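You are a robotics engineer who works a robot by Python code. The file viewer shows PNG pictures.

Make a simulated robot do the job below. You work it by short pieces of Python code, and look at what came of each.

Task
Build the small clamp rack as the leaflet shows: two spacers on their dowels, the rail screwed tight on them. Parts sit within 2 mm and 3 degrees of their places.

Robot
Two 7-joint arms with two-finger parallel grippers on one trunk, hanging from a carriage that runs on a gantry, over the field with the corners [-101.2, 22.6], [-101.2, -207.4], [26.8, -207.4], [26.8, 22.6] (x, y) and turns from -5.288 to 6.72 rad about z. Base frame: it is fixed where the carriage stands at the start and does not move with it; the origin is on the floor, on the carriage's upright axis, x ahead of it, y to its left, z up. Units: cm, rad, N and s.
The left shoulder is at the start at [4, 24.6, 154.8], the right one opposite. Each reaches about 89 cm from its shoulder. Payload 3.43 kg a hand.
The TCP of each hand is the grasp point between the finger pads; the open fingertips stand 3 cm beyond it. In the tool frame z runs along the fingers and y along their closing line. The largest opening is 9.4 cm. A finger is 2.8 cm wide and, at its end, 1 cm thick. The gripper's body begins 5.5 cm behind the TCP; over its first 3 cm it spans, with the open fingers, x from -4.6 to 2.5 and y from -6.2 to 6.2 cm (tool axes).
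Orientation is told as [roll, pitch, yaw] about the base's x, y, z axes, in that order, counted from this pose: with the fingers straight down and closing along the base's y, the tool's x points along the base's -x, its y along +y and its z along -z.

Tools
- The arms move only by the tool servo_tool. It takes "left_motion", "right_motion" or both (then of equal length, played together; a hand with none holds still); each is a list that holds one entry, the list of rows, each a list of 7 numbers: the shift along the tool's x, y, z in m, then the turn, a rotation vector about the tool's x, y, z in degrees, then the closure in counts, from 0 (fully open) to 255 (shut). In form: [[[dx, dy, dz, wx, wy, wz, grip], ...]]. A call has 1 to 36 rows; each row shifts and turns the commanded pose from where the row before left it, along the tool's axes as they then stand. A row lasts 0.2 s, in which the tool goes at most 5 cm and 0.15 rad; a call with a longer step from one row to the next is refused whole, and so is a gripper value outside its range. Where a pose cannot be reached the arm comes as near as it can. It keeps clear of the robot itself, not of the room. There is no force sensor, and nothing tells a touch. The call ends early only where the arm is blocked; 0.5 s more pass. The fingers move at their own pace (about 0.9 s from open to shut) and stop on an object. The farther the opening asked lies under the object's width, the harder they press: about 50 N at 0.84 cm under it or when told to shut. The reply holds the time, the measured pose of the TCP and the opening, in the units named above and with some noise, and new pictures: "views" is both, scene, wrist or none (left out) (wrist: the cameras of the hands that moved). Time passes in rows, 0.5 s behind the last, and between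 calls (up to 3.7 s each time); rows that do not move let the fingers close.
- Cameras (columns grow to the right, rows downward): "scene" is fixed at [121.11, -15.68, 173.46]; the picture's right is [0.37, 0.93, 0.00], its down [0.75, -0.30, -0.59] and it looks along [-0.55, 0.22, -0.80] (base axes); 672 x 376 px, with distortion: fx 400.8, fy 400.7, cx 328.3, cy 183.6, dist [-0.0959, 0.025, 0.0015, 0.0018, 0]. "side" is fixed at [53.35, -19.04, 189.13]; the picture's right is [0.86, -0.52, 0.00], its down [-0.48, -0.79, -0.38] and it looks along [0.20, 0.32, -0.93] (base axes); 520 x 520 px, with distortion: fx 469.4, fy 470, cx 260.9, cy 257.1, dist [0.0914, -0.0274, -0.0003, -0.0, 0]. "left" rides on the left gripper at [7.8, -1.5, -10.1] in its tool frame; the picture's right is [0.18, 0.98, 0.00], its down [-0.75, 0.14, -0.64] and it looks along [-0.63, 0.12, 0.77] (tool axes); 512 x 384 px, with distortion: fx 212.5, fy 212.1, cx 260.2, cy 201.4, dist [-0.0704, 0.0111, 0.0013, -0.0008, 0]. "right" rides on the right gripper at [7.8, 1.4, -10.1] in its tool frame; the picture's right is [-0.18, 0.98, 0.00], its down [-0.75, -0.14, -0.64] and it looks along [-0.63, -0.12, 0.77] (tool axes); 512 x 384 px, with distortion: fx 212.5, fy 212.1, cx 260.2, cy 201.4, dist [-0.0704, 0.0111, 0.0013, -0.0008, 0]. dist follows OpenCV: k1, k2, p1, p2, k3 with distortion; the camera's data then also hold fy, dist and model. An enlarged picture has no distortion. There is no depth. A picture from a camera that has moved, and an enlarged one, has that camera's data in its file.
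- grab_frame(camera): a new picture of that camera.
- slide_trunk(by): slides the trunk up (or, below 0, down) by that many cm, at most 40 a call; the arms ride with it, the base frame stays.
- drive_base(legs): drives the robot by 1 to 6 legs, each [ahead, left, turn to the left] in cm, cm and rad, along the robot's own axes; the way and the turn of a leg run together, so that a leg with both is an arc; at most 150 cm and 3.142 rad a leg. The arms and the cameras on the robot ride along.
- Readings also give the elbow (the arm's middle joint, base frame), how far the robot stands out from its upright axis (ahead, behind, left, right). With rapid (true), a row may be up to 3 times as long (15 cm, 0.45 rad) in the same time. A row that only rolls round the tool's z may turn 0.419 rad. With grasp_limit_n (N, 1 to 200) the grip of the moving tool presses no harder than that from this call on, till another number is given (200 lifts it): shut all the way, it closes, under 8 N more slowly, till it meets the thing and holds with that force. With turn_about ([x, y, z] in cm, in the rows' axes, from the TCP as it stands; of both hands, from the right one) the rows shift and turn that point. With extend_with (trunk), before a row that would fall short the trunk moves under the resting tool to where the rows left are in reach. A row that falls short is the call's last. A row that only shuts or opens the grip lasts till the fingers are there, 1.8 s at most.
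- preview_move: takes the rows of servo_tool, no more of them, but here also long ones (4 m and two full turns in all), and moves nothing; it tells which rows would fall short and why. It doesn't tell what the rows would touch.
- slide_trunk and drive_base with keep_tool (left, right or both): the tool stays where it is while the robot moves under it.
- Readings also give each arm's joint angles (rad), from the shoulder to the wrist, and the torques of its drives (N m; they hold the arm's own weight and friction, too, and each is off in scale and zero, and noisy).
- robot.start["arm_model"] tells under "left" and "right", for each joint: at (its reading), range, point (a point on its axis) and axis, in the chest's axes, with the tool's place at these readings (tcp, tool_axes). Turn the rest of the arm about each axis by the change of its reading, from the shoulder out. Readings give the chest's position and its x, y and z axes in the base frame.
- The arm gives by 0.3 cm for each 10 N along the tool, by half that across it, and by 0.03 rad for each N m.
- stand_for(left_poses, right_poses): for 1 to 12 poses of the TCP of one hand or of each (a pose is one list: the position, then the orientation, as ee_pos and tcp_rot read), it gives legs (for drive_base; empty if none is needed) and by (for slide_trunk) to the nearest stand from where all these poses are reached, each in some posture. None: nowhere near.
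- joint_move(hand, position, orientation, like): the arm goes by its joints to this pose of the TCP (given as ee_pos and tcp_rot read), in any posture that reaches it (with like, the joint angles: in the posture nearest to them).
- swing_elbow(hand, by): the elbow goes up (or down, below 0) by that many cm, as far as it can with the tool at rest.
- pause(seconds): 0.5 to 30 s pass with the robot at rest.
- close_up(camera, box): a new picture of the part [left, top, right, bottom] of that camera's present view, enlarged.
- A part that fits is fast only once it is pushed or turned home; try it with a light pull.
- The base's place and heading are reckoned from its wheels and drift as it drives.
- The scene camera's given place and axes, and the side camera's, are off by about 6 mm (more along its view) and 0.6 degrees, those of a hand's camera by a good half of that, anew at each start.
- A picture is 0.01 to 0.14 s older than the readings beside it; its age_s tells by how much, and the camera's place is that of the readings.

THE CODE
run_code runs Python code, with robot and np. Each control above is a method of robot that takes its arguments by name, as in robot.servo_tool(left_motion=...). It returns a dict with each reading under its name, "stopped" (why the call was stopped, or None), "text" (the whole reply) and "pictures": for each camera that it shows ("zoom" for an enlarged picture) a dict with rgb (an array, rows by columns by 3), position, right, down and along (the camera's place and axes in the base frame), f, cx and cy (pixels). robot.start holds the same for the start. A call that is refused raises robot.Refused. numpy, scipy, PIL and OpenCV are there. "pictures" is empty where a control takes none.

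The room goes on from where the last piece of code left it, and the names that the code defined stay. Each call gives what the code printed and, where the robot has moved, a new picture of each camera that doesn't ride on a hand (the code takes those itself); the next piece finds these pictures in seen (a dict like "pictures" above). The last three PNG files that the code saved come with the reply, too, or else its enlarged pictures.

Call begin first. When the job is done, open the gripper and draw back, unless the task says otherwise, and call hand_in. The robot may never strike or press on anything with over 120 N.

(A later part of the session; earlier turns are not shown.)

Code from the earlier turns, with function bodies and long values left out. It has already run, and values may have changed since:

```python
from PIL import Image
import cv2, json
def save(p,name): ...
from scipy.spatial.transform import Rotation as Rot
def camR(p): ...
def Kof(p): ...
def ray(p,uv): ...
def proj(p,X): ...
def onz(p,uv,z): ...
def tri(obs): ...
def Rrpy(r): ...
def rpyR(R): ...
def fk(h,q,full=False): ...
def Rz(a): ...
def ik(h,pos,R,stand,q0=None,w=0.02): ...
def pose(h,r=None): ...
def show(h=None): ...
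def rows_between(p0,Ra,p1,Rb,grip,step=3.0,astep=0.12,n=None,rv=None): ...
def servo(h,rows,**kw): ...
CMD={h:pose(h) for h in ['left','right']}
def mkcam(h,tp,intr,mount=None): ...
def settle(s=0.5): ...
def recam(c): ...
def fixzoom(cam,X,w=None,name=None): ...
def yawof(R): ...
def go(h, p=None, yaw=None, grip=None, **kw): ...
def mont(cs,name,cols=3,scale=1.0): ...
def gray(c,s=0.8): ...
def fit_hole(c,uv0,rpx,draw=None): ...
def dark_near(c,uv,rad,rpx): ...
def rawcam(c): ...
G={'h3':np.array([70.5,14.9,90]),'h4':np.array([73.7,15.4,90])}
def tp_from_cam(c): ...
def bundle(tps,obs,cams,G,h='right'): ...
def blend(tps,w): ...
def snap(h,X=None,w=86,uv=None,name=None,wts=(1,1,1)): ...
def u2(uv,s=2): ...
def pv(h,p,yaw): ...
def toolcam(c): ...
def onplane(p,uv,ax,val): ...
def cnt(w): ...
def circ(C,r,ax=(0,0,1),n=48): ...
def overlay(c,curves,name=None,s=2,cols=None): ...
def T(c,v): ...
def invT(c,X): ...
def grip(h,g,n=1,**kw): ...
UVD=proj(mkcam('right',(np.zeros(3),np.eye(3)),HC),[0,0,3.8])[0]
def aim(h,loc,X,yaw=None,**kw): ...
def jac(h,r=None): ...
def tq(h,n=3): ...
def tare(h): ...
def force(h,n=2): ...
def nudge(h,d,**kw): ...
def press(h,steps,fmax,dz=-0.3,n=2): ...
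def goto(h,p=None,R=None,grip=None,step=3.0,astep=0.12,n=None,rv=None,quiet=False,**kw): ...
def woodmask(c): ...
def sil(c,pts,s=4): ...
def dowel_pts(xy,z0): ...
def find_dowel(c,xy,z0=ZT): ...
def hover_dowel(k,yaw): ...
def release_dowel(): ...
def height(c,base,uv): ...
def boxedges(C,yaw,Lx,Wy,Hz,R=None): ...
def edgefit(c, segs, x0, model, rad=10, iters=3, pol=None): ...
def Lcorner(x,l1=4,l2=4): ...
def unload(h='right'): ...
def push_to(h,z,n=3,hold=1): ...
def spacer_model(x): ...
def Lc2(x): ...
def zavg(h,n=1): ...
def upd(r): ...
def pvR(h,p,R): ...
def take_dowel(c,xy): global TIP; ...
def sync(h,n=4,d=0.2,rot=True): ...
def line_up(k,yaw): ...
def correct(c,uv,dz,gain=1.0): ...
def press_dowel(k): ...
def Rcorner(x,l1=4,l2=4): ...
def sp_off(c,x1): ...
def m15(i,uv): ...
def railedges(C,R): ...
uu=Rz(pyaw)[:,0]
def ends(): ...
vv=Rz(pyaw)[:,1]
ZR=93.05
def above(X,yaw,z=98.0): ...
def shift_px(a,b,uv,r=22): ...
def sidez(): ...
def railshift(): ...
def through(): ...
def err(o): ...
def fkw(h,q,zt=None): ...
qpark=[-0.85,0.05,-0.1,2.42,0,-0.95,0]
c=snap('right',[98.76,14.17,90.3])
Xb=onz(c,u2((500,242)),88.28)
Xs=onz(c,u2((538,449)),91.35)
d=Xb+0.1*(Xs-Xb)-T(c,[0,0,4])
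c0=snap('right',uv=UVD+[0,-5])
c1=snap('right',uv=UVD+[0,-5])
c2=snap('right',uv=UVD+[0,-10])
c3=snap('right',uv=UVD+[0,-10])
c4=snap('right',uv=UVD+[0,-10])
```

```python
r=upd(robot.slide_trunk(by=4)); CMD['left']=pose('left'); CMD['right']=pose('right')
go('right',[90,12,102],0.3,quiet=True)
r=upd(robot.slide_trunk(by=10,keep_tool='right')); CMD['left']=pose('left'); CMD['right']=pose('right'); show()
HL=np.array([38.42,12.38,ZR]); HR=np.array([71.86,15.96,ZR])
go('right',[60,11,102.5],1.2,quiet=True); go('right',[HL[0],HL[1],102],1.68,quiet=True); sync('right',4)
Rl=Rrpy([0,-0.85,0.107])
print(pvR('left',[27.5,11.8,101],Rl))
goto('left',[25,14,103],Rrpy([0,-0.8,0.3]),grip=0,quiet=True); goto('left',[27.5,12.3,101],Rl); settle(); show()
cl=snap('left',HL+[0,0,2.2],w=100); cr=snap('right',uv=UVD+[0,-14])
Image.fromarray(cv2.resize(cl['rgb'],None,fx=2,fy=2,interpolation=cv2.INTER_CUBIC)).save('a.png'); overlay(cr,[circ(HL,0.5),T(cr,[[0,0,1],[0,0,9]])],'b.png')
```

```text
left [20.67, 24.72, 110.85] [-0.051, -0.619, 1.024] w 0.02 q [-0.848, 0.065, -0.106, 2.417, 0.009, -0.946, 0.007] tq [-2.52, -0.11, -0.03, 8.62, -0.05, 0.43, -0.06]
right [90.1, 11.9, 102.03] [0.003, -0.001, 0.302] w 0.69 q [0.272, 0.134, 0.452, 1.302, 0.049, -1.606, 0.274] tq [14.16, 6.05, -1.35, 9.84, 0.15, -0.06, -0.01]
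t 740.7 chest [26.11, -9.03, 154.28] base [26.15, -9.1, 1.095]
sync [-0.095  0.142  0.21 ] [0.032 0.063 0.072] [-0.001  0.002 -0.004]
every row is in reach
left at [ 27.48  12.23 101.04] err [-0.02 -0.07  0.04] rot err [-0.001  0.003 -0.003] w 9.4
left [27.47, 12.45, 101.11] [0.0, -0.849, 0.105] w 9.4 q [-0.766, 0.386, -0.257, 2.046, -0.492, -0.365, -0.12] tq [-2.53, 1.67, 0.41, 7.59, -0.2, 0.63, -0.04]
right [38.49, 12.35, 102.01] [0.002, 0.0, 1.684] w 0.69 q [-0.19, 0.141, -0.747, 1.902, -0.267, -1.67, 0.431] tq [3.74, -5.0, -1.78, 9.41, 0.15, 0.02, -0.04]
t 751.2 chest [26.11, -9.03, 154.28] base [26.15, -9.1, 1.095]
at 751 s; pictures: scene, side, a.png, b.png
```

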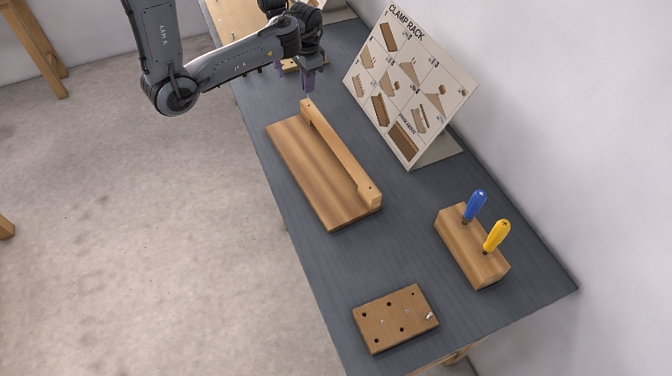

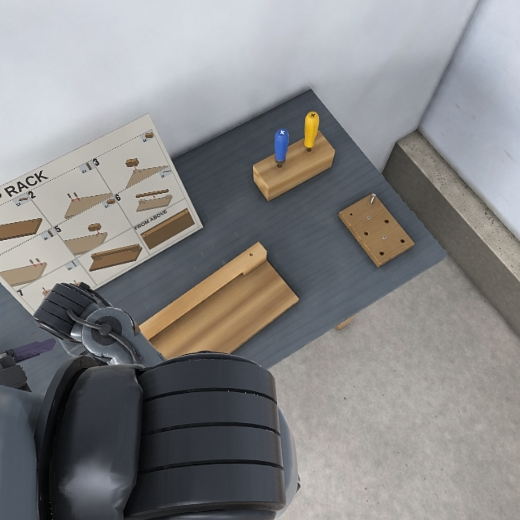

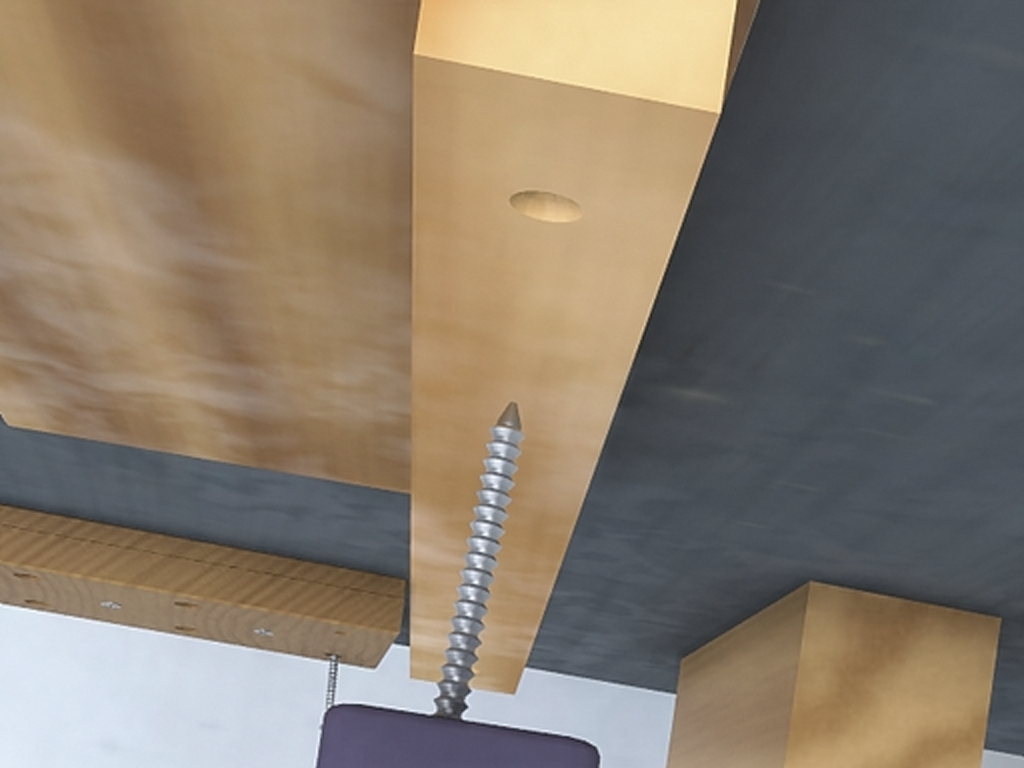

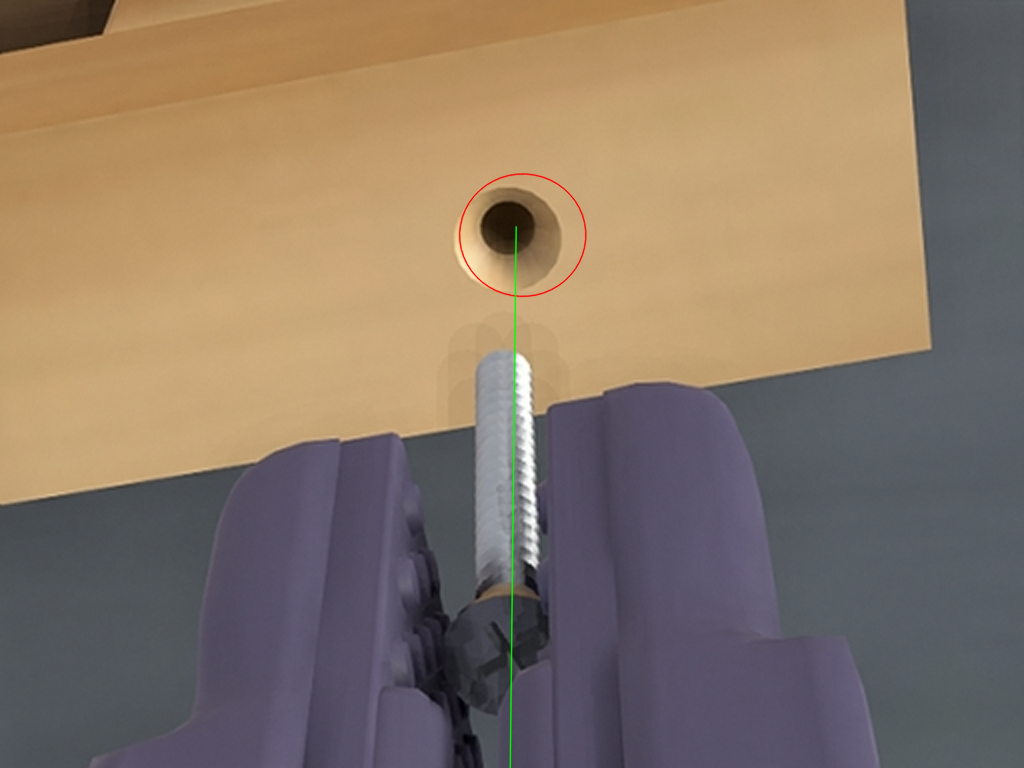

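```python
def anchor(c,uv,X):
    o,v=ray(c,uv); w=np.array(X)-o; w/=np.linalg.norm(w); R=Rot.from_rotvec(np.cross(v,w)).as_matrix()
    d=dict(c); d.update(right=R@c['right'],down=R@c['down'],along=R@c['along']); return d
Xh=onz(cr,u2((508,238)),ZR); cla=anchor(cl,u2((546,206)),Xh); print('hole',Xh)
def onu(c,uv,X,n):  # ray meets the plane through X with normal n
    o,v=ray(c,uv); return o+v*np.dot(X-o,n)/np.dot(v,n)
tipL=onu(cla,u2((515,402)),Xh,uu); topL=onu(cla,u2((452,700)),Xh,uu); print('tip',tipL,'up',topL,'lean v',(topL-tipL)@vv/(topL-tipL)[2])
tipR=onz(cr,u2((503,362)),tipL[2]); print('tipR',tipR, 'tool',invT(cr,tipL))
du=(Xh-tipR)@uu; dv=(Xh-tipL)@vv; print(du,dv,(Xh-tipR)@vv)
nudge('right',du*uu+dv*vv+[0,0,ZR+0.35-tipL[2]],step=0.5); tare('right')
cl=snap('left',HL+[0,0,1.5],w=86); cr=snap('right',uv=UVD+[0,-14])
Image.fromarray(cv2.resize(cl['rgb'],None,fx=2,fy=2,interpolation=cv2.INTER_CUBIC)).save('a.png'); overlay(cr,[T(cr,[[0,0,1],[0,0,9]])],'b.png')
```

```text
hole [38.534 12.391 93.05 ]
tip [38.538 12.357 95.307] up [38.562 12.131 98.738] lean v -0.06606011287106214
tipR [38.556 12.377 95.307] tool [-0.021 -0.07   6.671]
-0.02014966373875291 0.034594219789858785 0.015734696291689606
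right at [ 38.46  12.41 100.14] err [ 0.064 -0.002  0.047] rot err [-0.     0.002  0.004] w 0.69
at 754 s; pictures: scene, side, a.png, b.png
```

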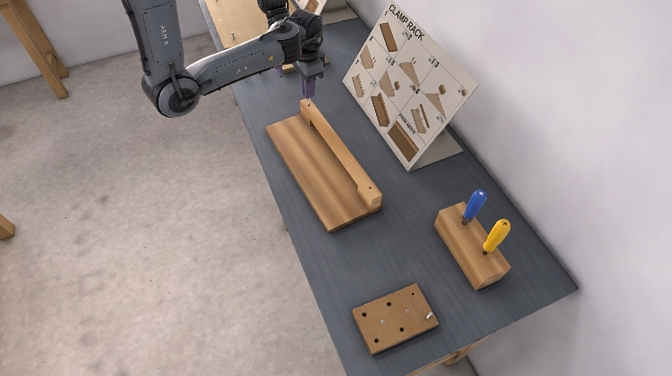

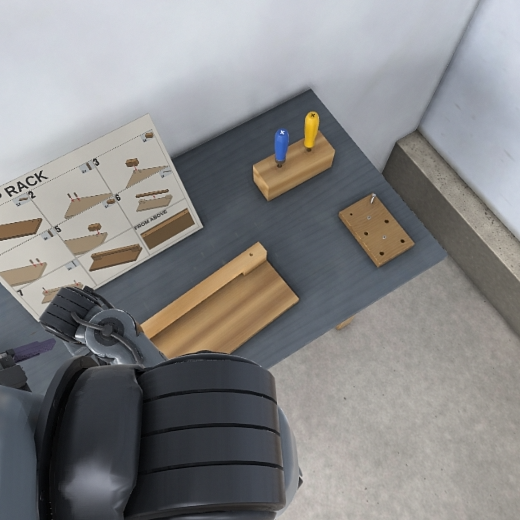

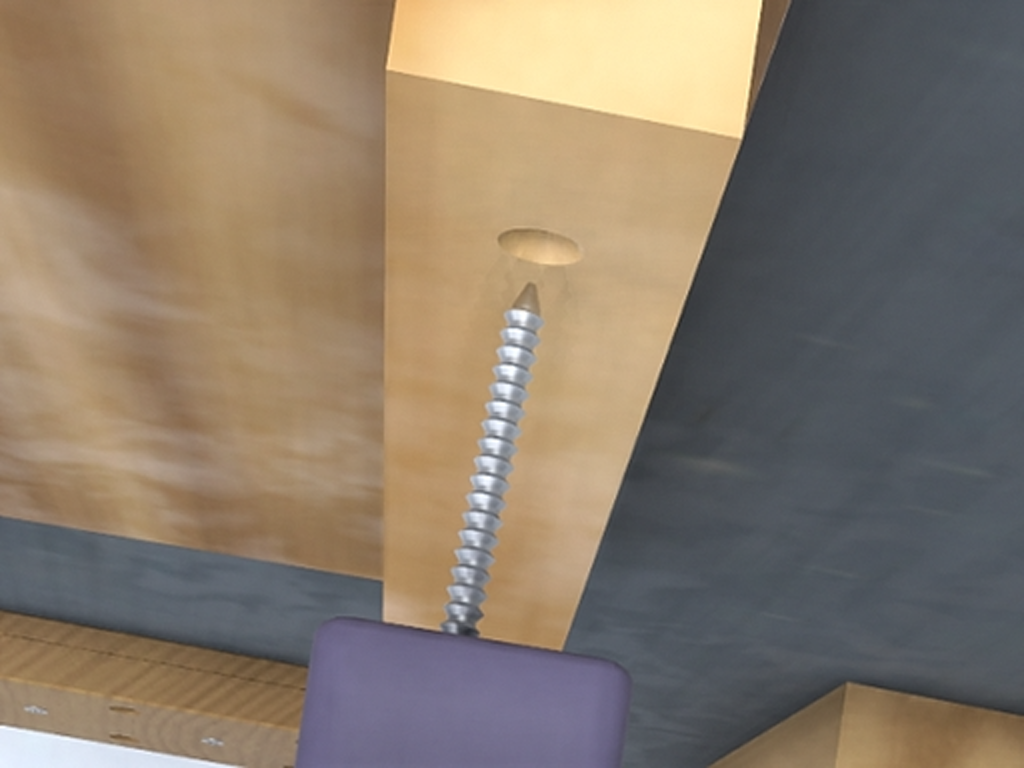

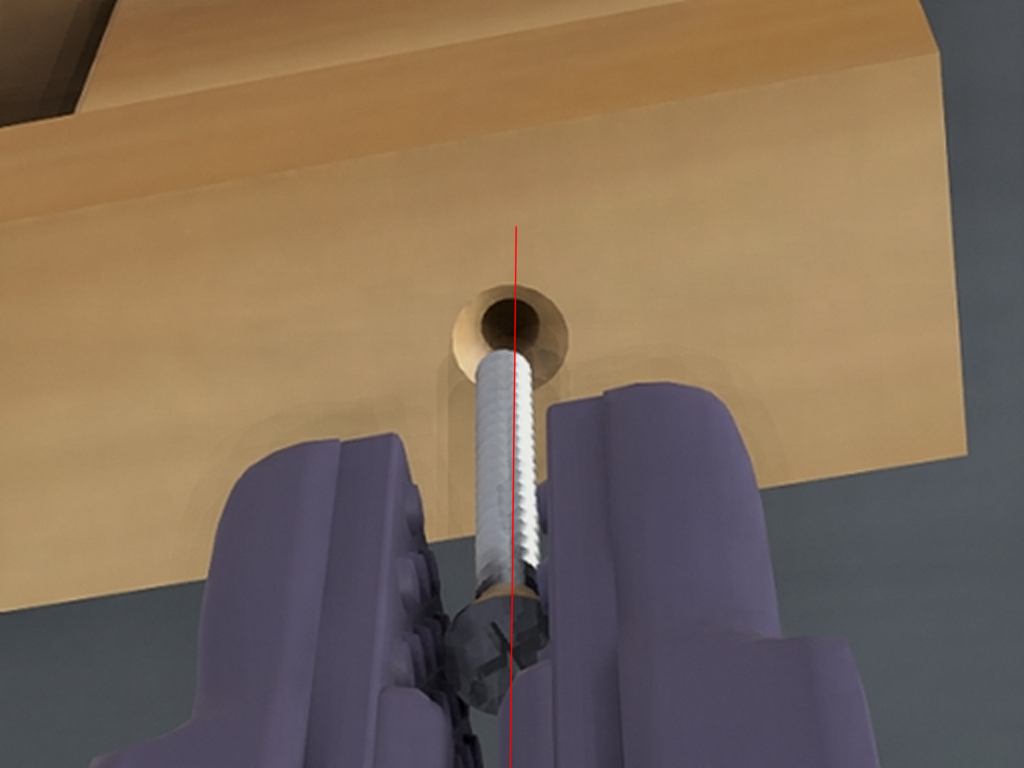

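```python
STIP=np.array([-0.02,-0.07,6.67])
def tilt_about(h,loc,rv,d=np.zeros(3),n=3):
    p,R=CMD[h]; X=p+R@loc; R2=Rot.from_rotvec(rv).as_matrix()@R; goto(h,X+d-R2@loc,R2,n=n,quiet=True)
tilt_about('right',STIP,-uu*0.064,-0.03*uu+0.02*vv); settle()
cl=snap('left',HL+[0,0,1.5],w=86); cr=snap('right',uv=UVD+[0,-14])
cla=anchor(cl,u2((541,247)),Xh)
overlay(cla,[[Xh,Xh+[0,0,4]]],'a.png'); Xr=None; overlay(cr,[[T(cr,STIP)],[T(cr,STIP),T(cr,STIP)-[0,0,0.35]]],'b.png')
```

```text
at 755 s; pictures: scene, side, a.png, b.png
```

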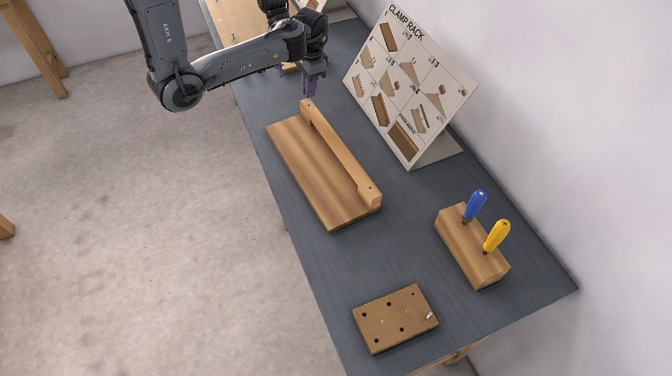

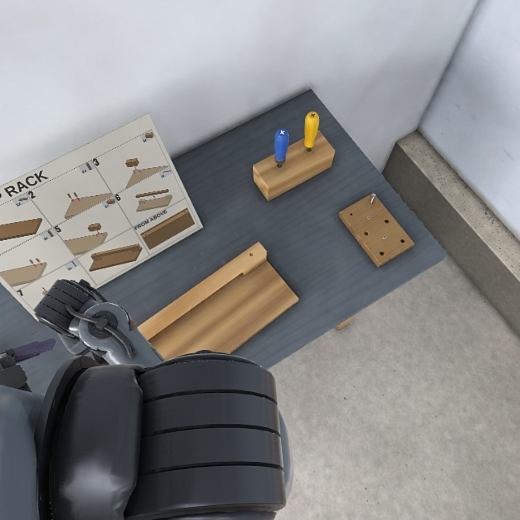

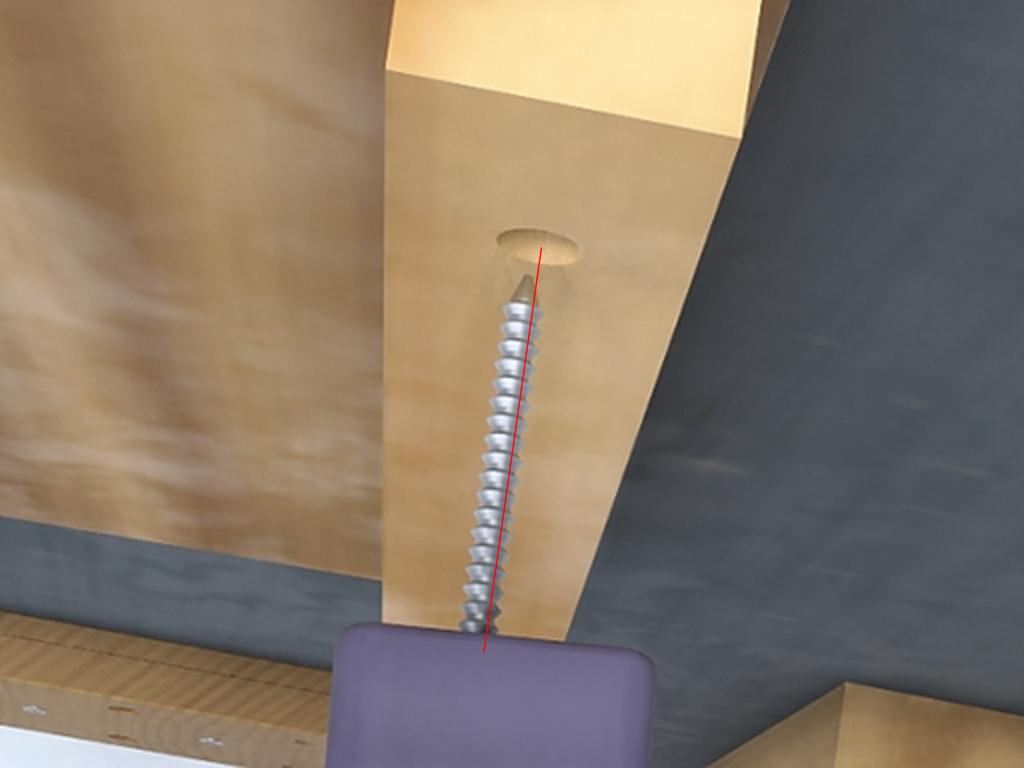

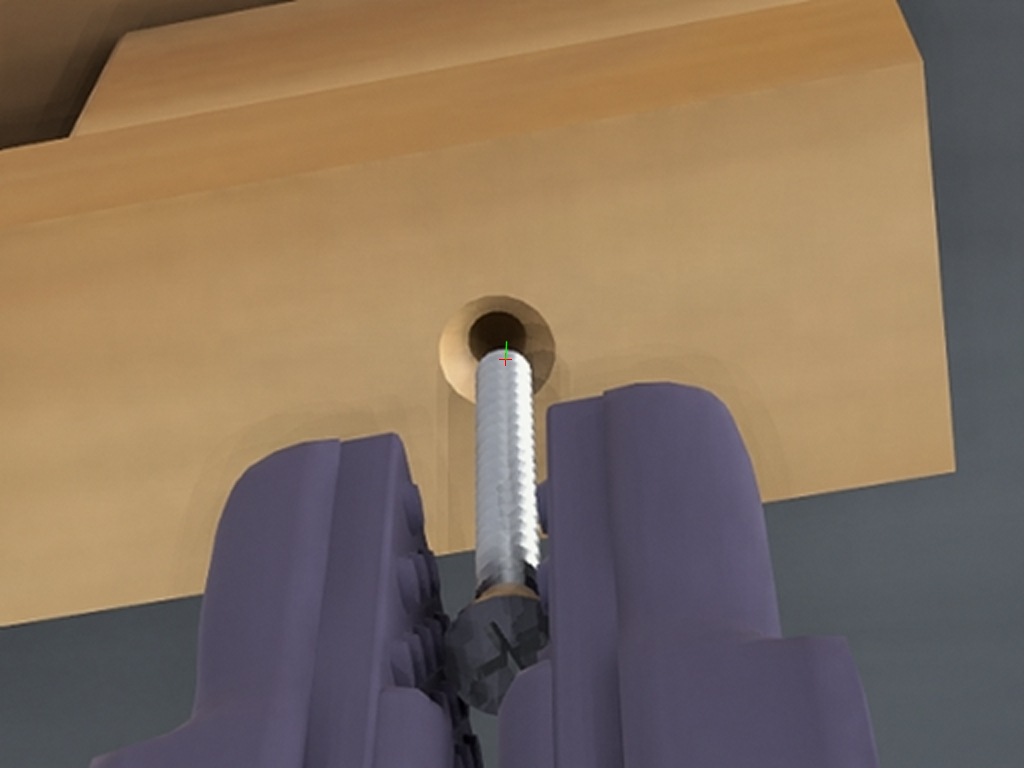

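```python
nudge('right',0.045*uu+0.07*vv+[0,0,-0.35],n=2) if False else goto('right',CMD['right'][0]+0.045*uu+0.07*vv+[0,0,-0.4],n=2)
settle(); cl=snap('left',HL+[0,0,1.5],w=86); cr=snap('right',uv=UVD+[0,-14]); cla=anchor(cl,u2((540,247)),Xh)
i1=overlay(cla,[[Xh,Xh+[0,0,4]]],s=1.5); i2=overlay(cr,[[T(cr,STIP)]],s=1.5)
mont([i1,i2],'a.png',2)
```

```text
right at [38.39 12.9  99.57] err [ 0.034 -0.028 -0.111] rot err [0.003 0.002 0.007] w 0.69
at 756 s; pictures: scene, side, a.png
```

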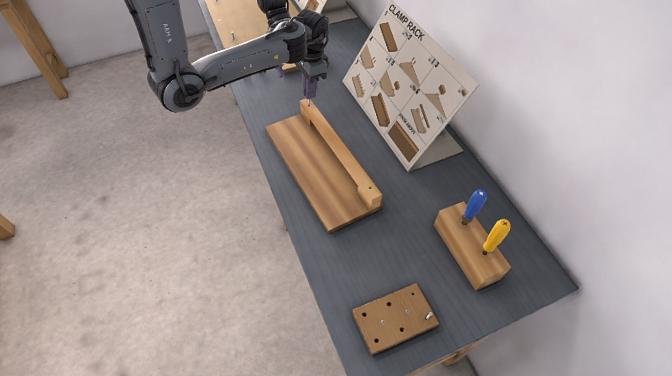

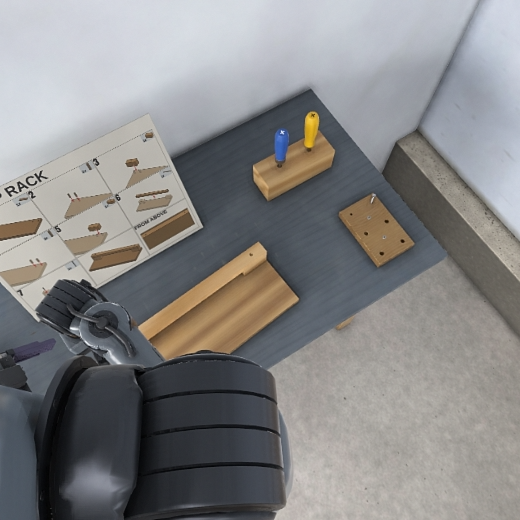

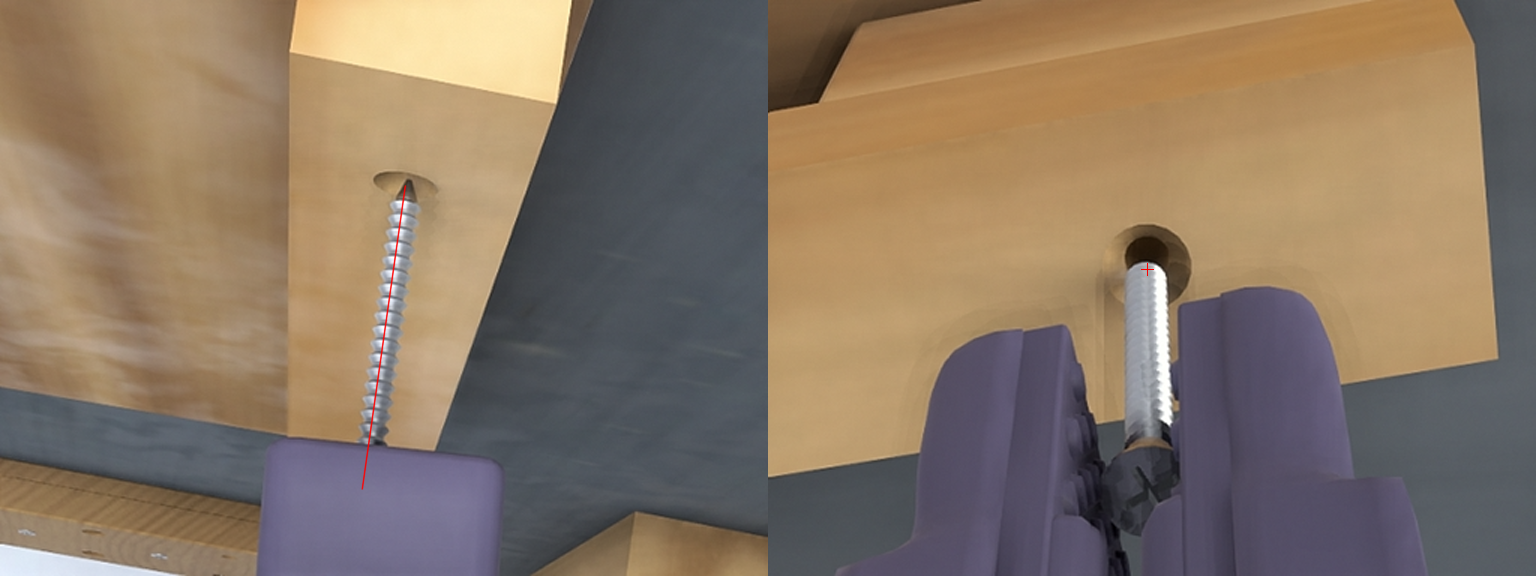

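```python
goto('right',CMD['right'][0]-0.02*vv+[0,0,-0.8],n=4); settle(); ca_=snap('left',HL+[0,0,1.5],w=86)
goto('right',CMD['right'][0]+[0,0,-0.8],n=4); print(force('right',1)); cb_=snap('left',HL+[0,0,1.5],w=86); cr=snap('right',uv=UVD+[0,-14])
mont([overlay(anchor(c,u2((540,247)),Xh),[[Xh,Xh+[0,0,4]]],s=1) for c in (ca_,cb_)]+[cr['rgb']],'a.png',3)
```

```text
right at [38.28 12.91 98.78] err [-0.078  0.002 -0.101] rot err [-0.     0.004  0.007] w 0.69
right at [38.36 12.93 97.93] err [ 0.002  0.022 -0.151] rot err [0.001 0.004 0.007] w 0.69
[ 0.452 -0.383 -0.888  0.084  0.201 -0.012]
at 760 s; pictures: scene, side, a.png
```

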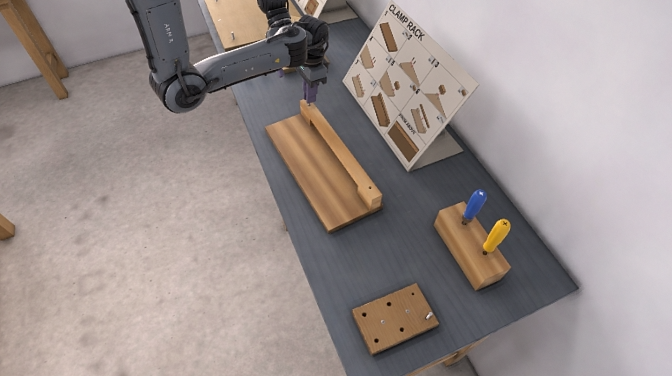

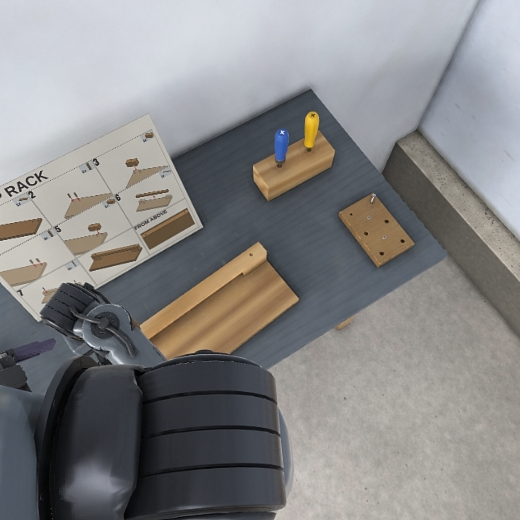

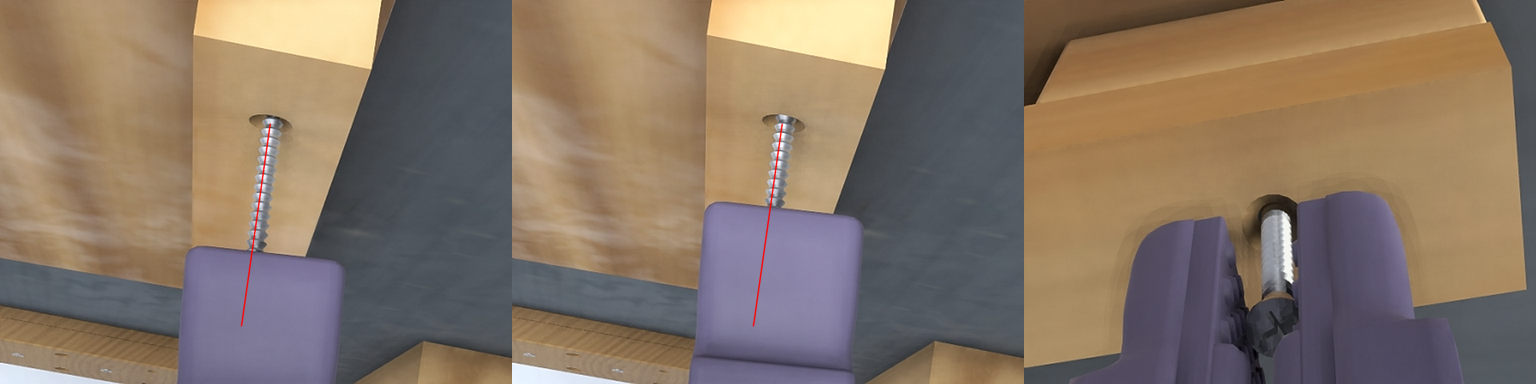

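```python
goto('right',CMD['right'][0]+[0,0,-0.25],n=2); grip('right',cnt(1.8),2); settle(1.0)
goto('right',CMD['right'][0]+[0,0,2.5],step=0.5); go('right',[HL[0],HL[1],100.5],1.68,quiet=True); settle()
cl=snap('left',HL+[0,0,1.5],w=86); cr=snap('right',HL+[0,0,1.3])
overlay(anchor(cl,u2((540,247)),Xh),[[Xh,Xh+[0,0,4]]],'a.png'); overlay(cr,[circ(Xh,0.42),circ(Xh+[0,0,2.2],0.4)],'b.png')
```

```text
right at [38.35 12.86 97.73] err [-0.008 -0.048 -0.101] rot err [0.001 0.004 0.007] w 0.69
right w 1.76
right at [ 38.42  12.81 100.25] err [ 0.062 -0.098 -0.081] rot err [0.001 0.004 0.007] w 1.76
at 765 s; pictures: scene, side, a.png, b.png
```

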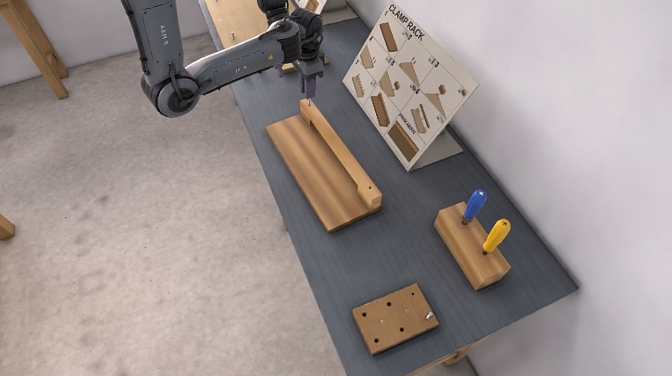

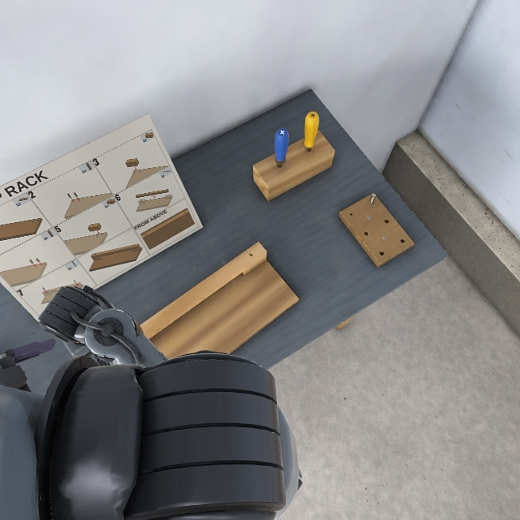

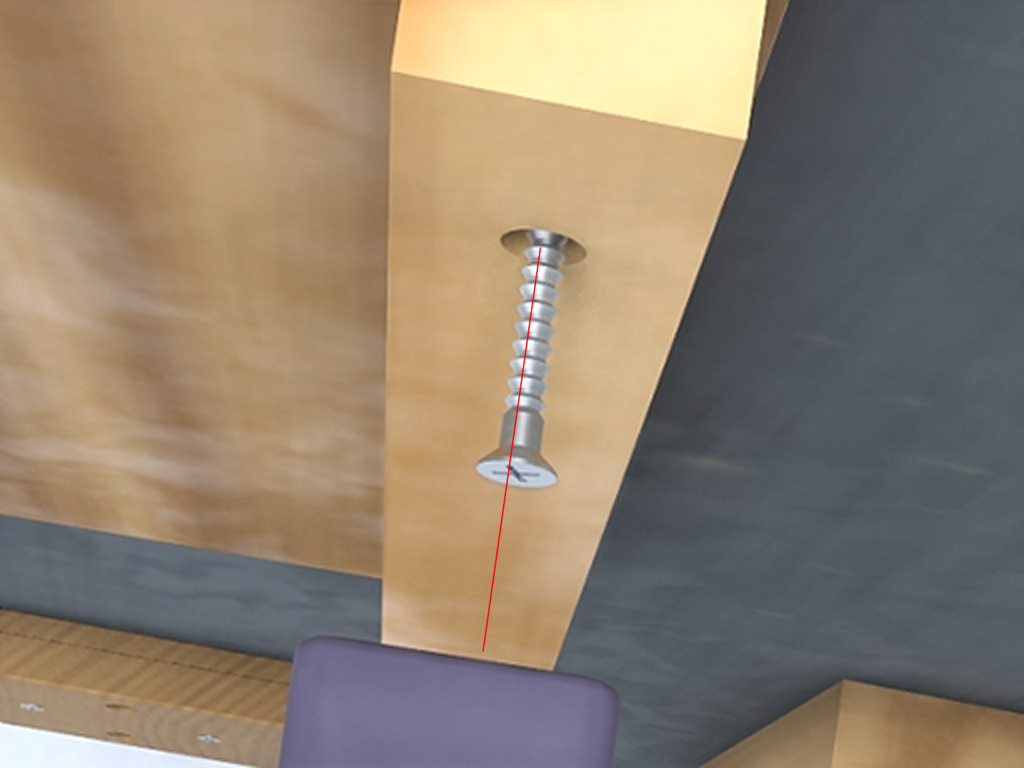

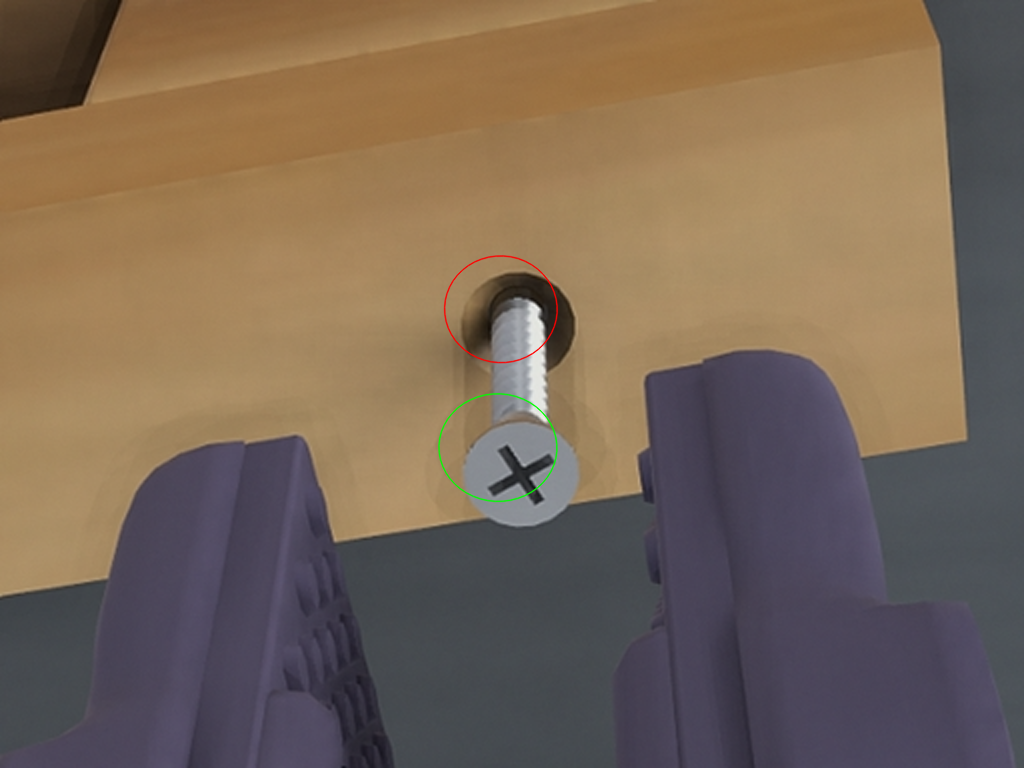

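```python
Xh=onz(cr,u2((518,326)),ZR); HL=Xh.copy(); print(Xh,onu(anchor(cl,u2((543,247)),Xh),u2((516,474)),Xh,uu))
def park_left():
    p,R,P=fkw('left',qpark)
    goto('left',[24,15,104],Rrpy([0,-0.75,0.4]),grip=255,quiet=True)
    r=upd(robot.joint_move(hand='left',position=p.tolist(),orientation=rpyR(R).tolist(),like=qpark)); CMD['left']=pose('left'); show('left')
def trunk(by,keep='right'):
    r=upd(robot.slide_trunk(by=by,keep_tool=keep) if keep else robot.slide_trunk(by=by)); CMD['left']=pose('left'); CMD['right']=pose('right'); print('chest',r['chest position'],r['left_ee_pos'],r['right_ee_pos']); return r
go('right',[HL[0],HL[1],102],quiet=True); go('right',[60,11,102],1.2,quiet=True); park_left()
go('right',[96,13,97],0.2,quiet=True)
trunk(-14.5)
go('right',[104.8,14.15,96.8],-0.36,quiet=True,grip=cnt(2.0)); 
go('right',[104.8,14.15,95.0],step=0.6,quiet=True); sync('right',4,0.15); settle(); show('right')
c=snap('right',[104.8,14.15,90.3])
overlay(c,[circ(G['s2'],0.4),circ(G['b2'],0.36),T(c,[[0,0,1],[0,0,7.5]])],'a.png'); print(c['tp'][0])
```

```text
[38.412 12.53  93.05 ] [38.407 12.576 95.286]
left [20.66, 24.61, 111.03] [-0.052, -0.619, 1.024] w 0.0 q [-0.853, 0.068, -0.11, 2.423, 0.014, -0.949, 0.01] tq [-2.99, -0.17, -0.13, 8.51, -0.08, 0.48, -0.05]
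t 769.7 chest [26.11, -9.04, 154.3] base [26.15, -9.1, 1.095]
chest [26.21, -8.92, 139.78] [20.51, 24.68, 96.43] [95.94, 13.08, 97.03]
sync [ 0.085  0.027 -0.098] [0.015 0.057 0.041] [ 0.01   0.004 -0.001]
right [104.76, 14.07, 95.09] [0.0, -0.004, -0.361] w 2.01 q [0.759, 0.393, 0.401, 0.672, 0.269, -1.504, 0.634] tq [20.66, 8.89, -1.92, 9.28, 0.14, 0.02, 0.0]
t 780.9 chest [26.22, -8.92, 139.78] base [26.15, -9.1, 1.095]
[104.773  14.095  95.035]
at 781 s; pictures: scene, side, a.png
```

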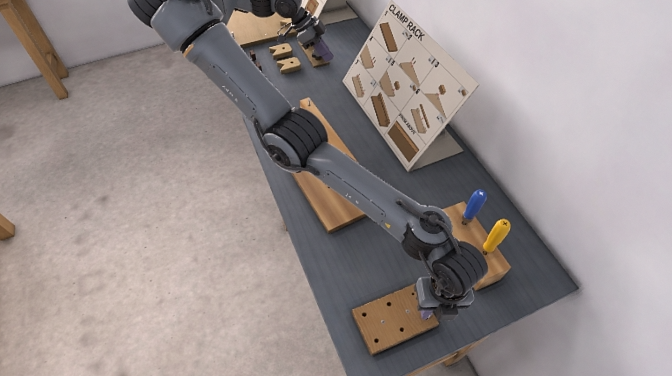

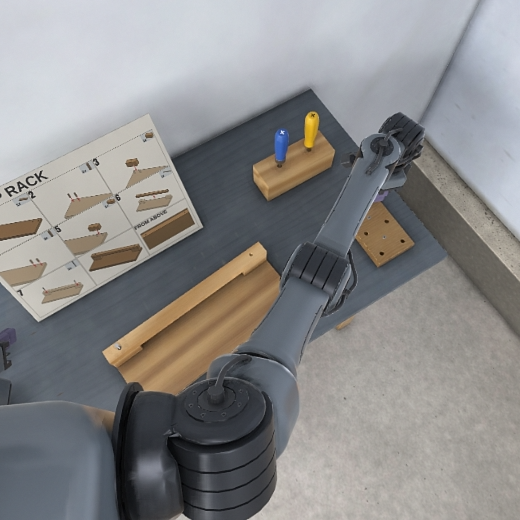

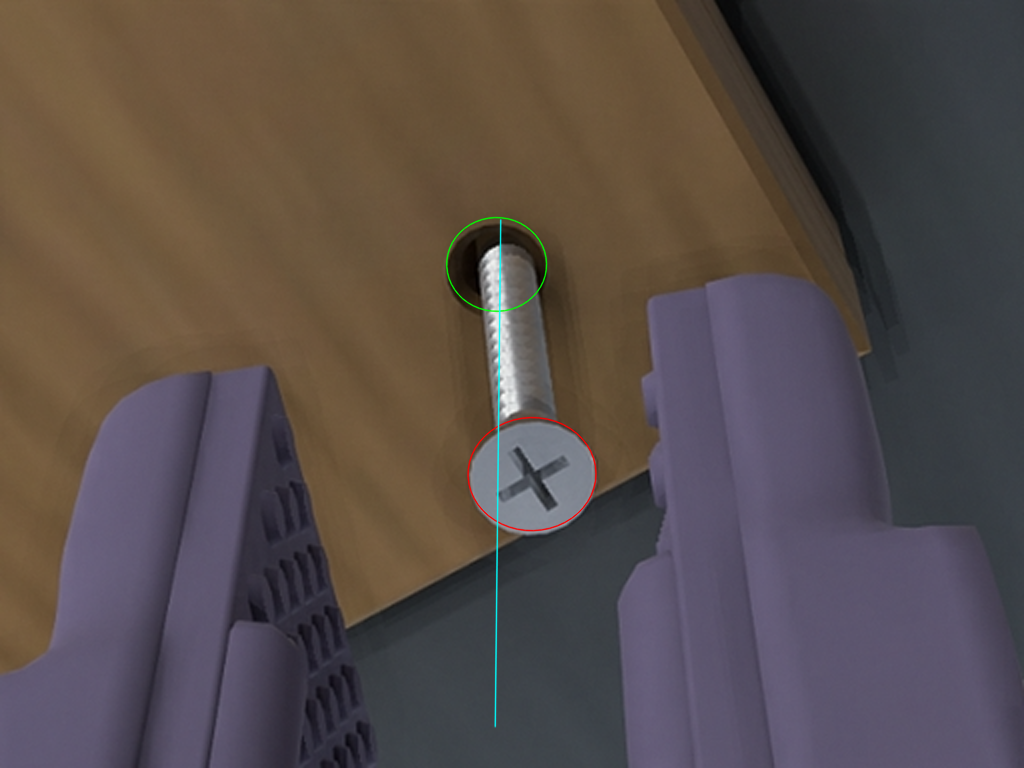

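```python
Xb=onz(c,u2((496,268)),88.28); Xs=onz(c,u2((532,478)),91.35); print(invT(c,Xb),invT(c,Xs))
d=Xb+0.5*(Xs-Xb)-T(c,[0,0,4]); nudge('right',[d[0],d[1],93.55-95.0],step=0.5); settle()
c0=snap('right',uv=UVD+[0,-10]); 
grip('right',255,2,grasp_limit_n=5); settle(1.0); c1=snap('right',uv=UVD+[0,-10])
grip('right',254,2,grasp_limit_n=20); grip('right',255,1); settle()
nudge('right',[0,0,1.0],step=0.25,quiet=True); settle(); c3=snap('right',uv=UVD+[0,-10])
nudge('right',[0,0,2.5],step=0.4,quiet=True); settle(); c4=snap('right',uv=UVD+[0,-10]); show('right')
mont([overlay(c,[T(c,[[0,0,1],[0,0,7.5]])],s=1.3) for c in (c0,c1,c3,c4)],'a.png',2)
```

```text
[-0.034 -0.034  6.755] [-0.043  0.212  3.685]
right at [104.87  14.13  93.68] err [ 0.    -0.089  0.13 ] rot err [-0.001 -0.004  0.001] w 2.01
right w 0.66
right w 0.66
right w 0.66
right [104.89, 14.25, 97.15] [0.0, -0.004, -0.359] w 0.66 q [0.754, 0.394, 0.386, 0.738, 0.286, -1.569, 0.625] tq [20.91, 9.08, -1.7, 9.43, 0.17, 0.0, -0.02]
t 790.5 chest [26.22, -8.92, 139.78] base [26.15, -9.1, 1.095]
at 791 s; pictures: scene, side, a.png
```

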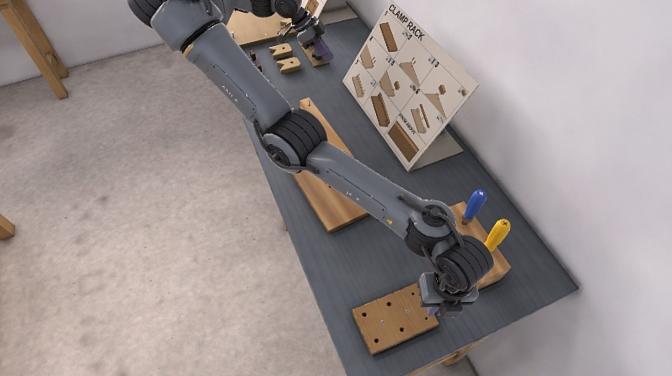

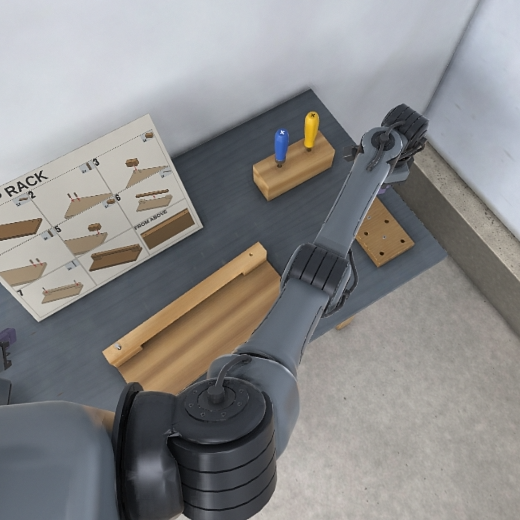

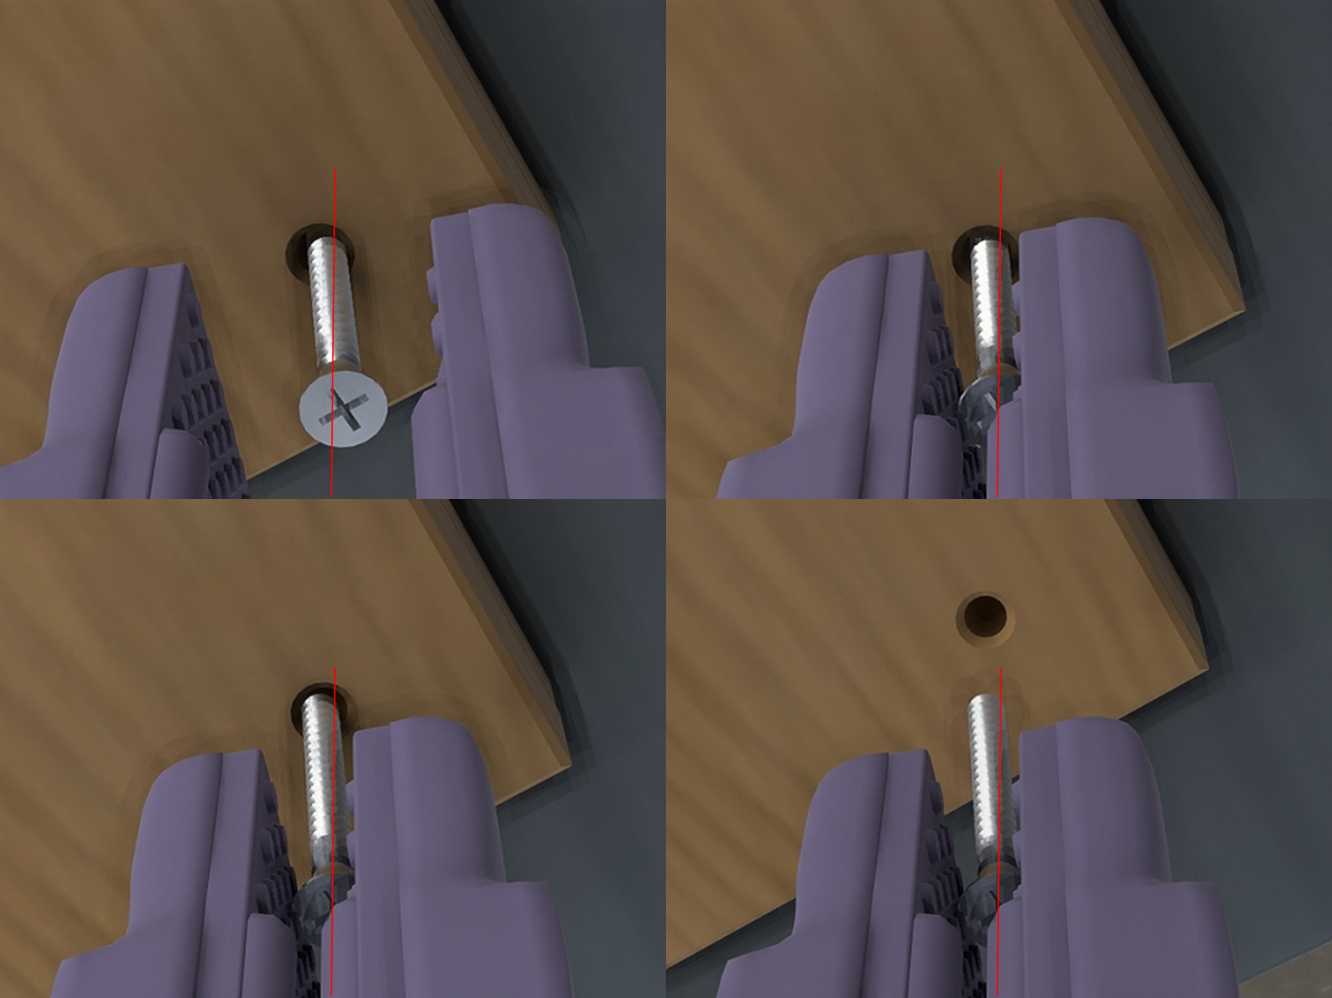

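```python
go('right',[97,13,99],0.2,quiet=True); trunk(11)
go('right',[85,13,102.5],1.2,quiet=True); go('right',[HR[0],HR[1],102],1.68,quiet=True); sync('right',4)
goto('left',[26,15,105],Rrpy([0,-0.8,0.3]),grip=0,quiet=True); goto('left',[45,14,103.5],Rl,quiet=True); goto('left',[60.9,15.9,101.3],Rl); settle(); show()
cl=snap('left',HR+[0,0,2.2],w=100); cr=snap('right',uv=UVD+[0,-14])
Image.fromarray(cv2.resize(cl['rgb'],None,fx=2,fy=2,interpolation=cv2.INTER_CUBIC)).save('a.png'); overlay(cr,[circ(HR,0.42),T(cr,[[0,0,1],[0,0,9]])],'b.png')
```

```text
chest [26.17, -8.96, 150.7] [20.64, 24.6, 107.36] [96.92, 13.04, 98.98]
sync [ 0.01  -0.023  0.187] [0.076 0.039 0.025] [ 0.002  0.006 -0.004]
left at [ 61.04  15.93 101.42] err [0.14 0.03 0.12] rot err [ 0.006  0.003 -0.   ] w 9.38
left [61.04, 15.96, 101.46] [0.008, -0.851, 0.1] w 9.38 q [-0.068, -0.155, -0.723, 1.503, -0.113, -0.735, -0.225] tq [4.77, -7.86, -1.15, 8.48, -0.4, 0.64, -0.07]
right [71.79, 15.8, 101.94] [0.001, 0.001, 1.684] w 0.66 q [0.04, -0.089, 0.283, 1.745, -0.478, -1.784, -0.403] tq [11.1, -0.02, -2.3, 9.66, 0.17, 0.02, -0.05]
t 806.2 chest [26.28, -8.96, 150.73] base [26.15, -9.1, 1.095]
at 806 s; pictures: scene, side, a.png, b.png
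```

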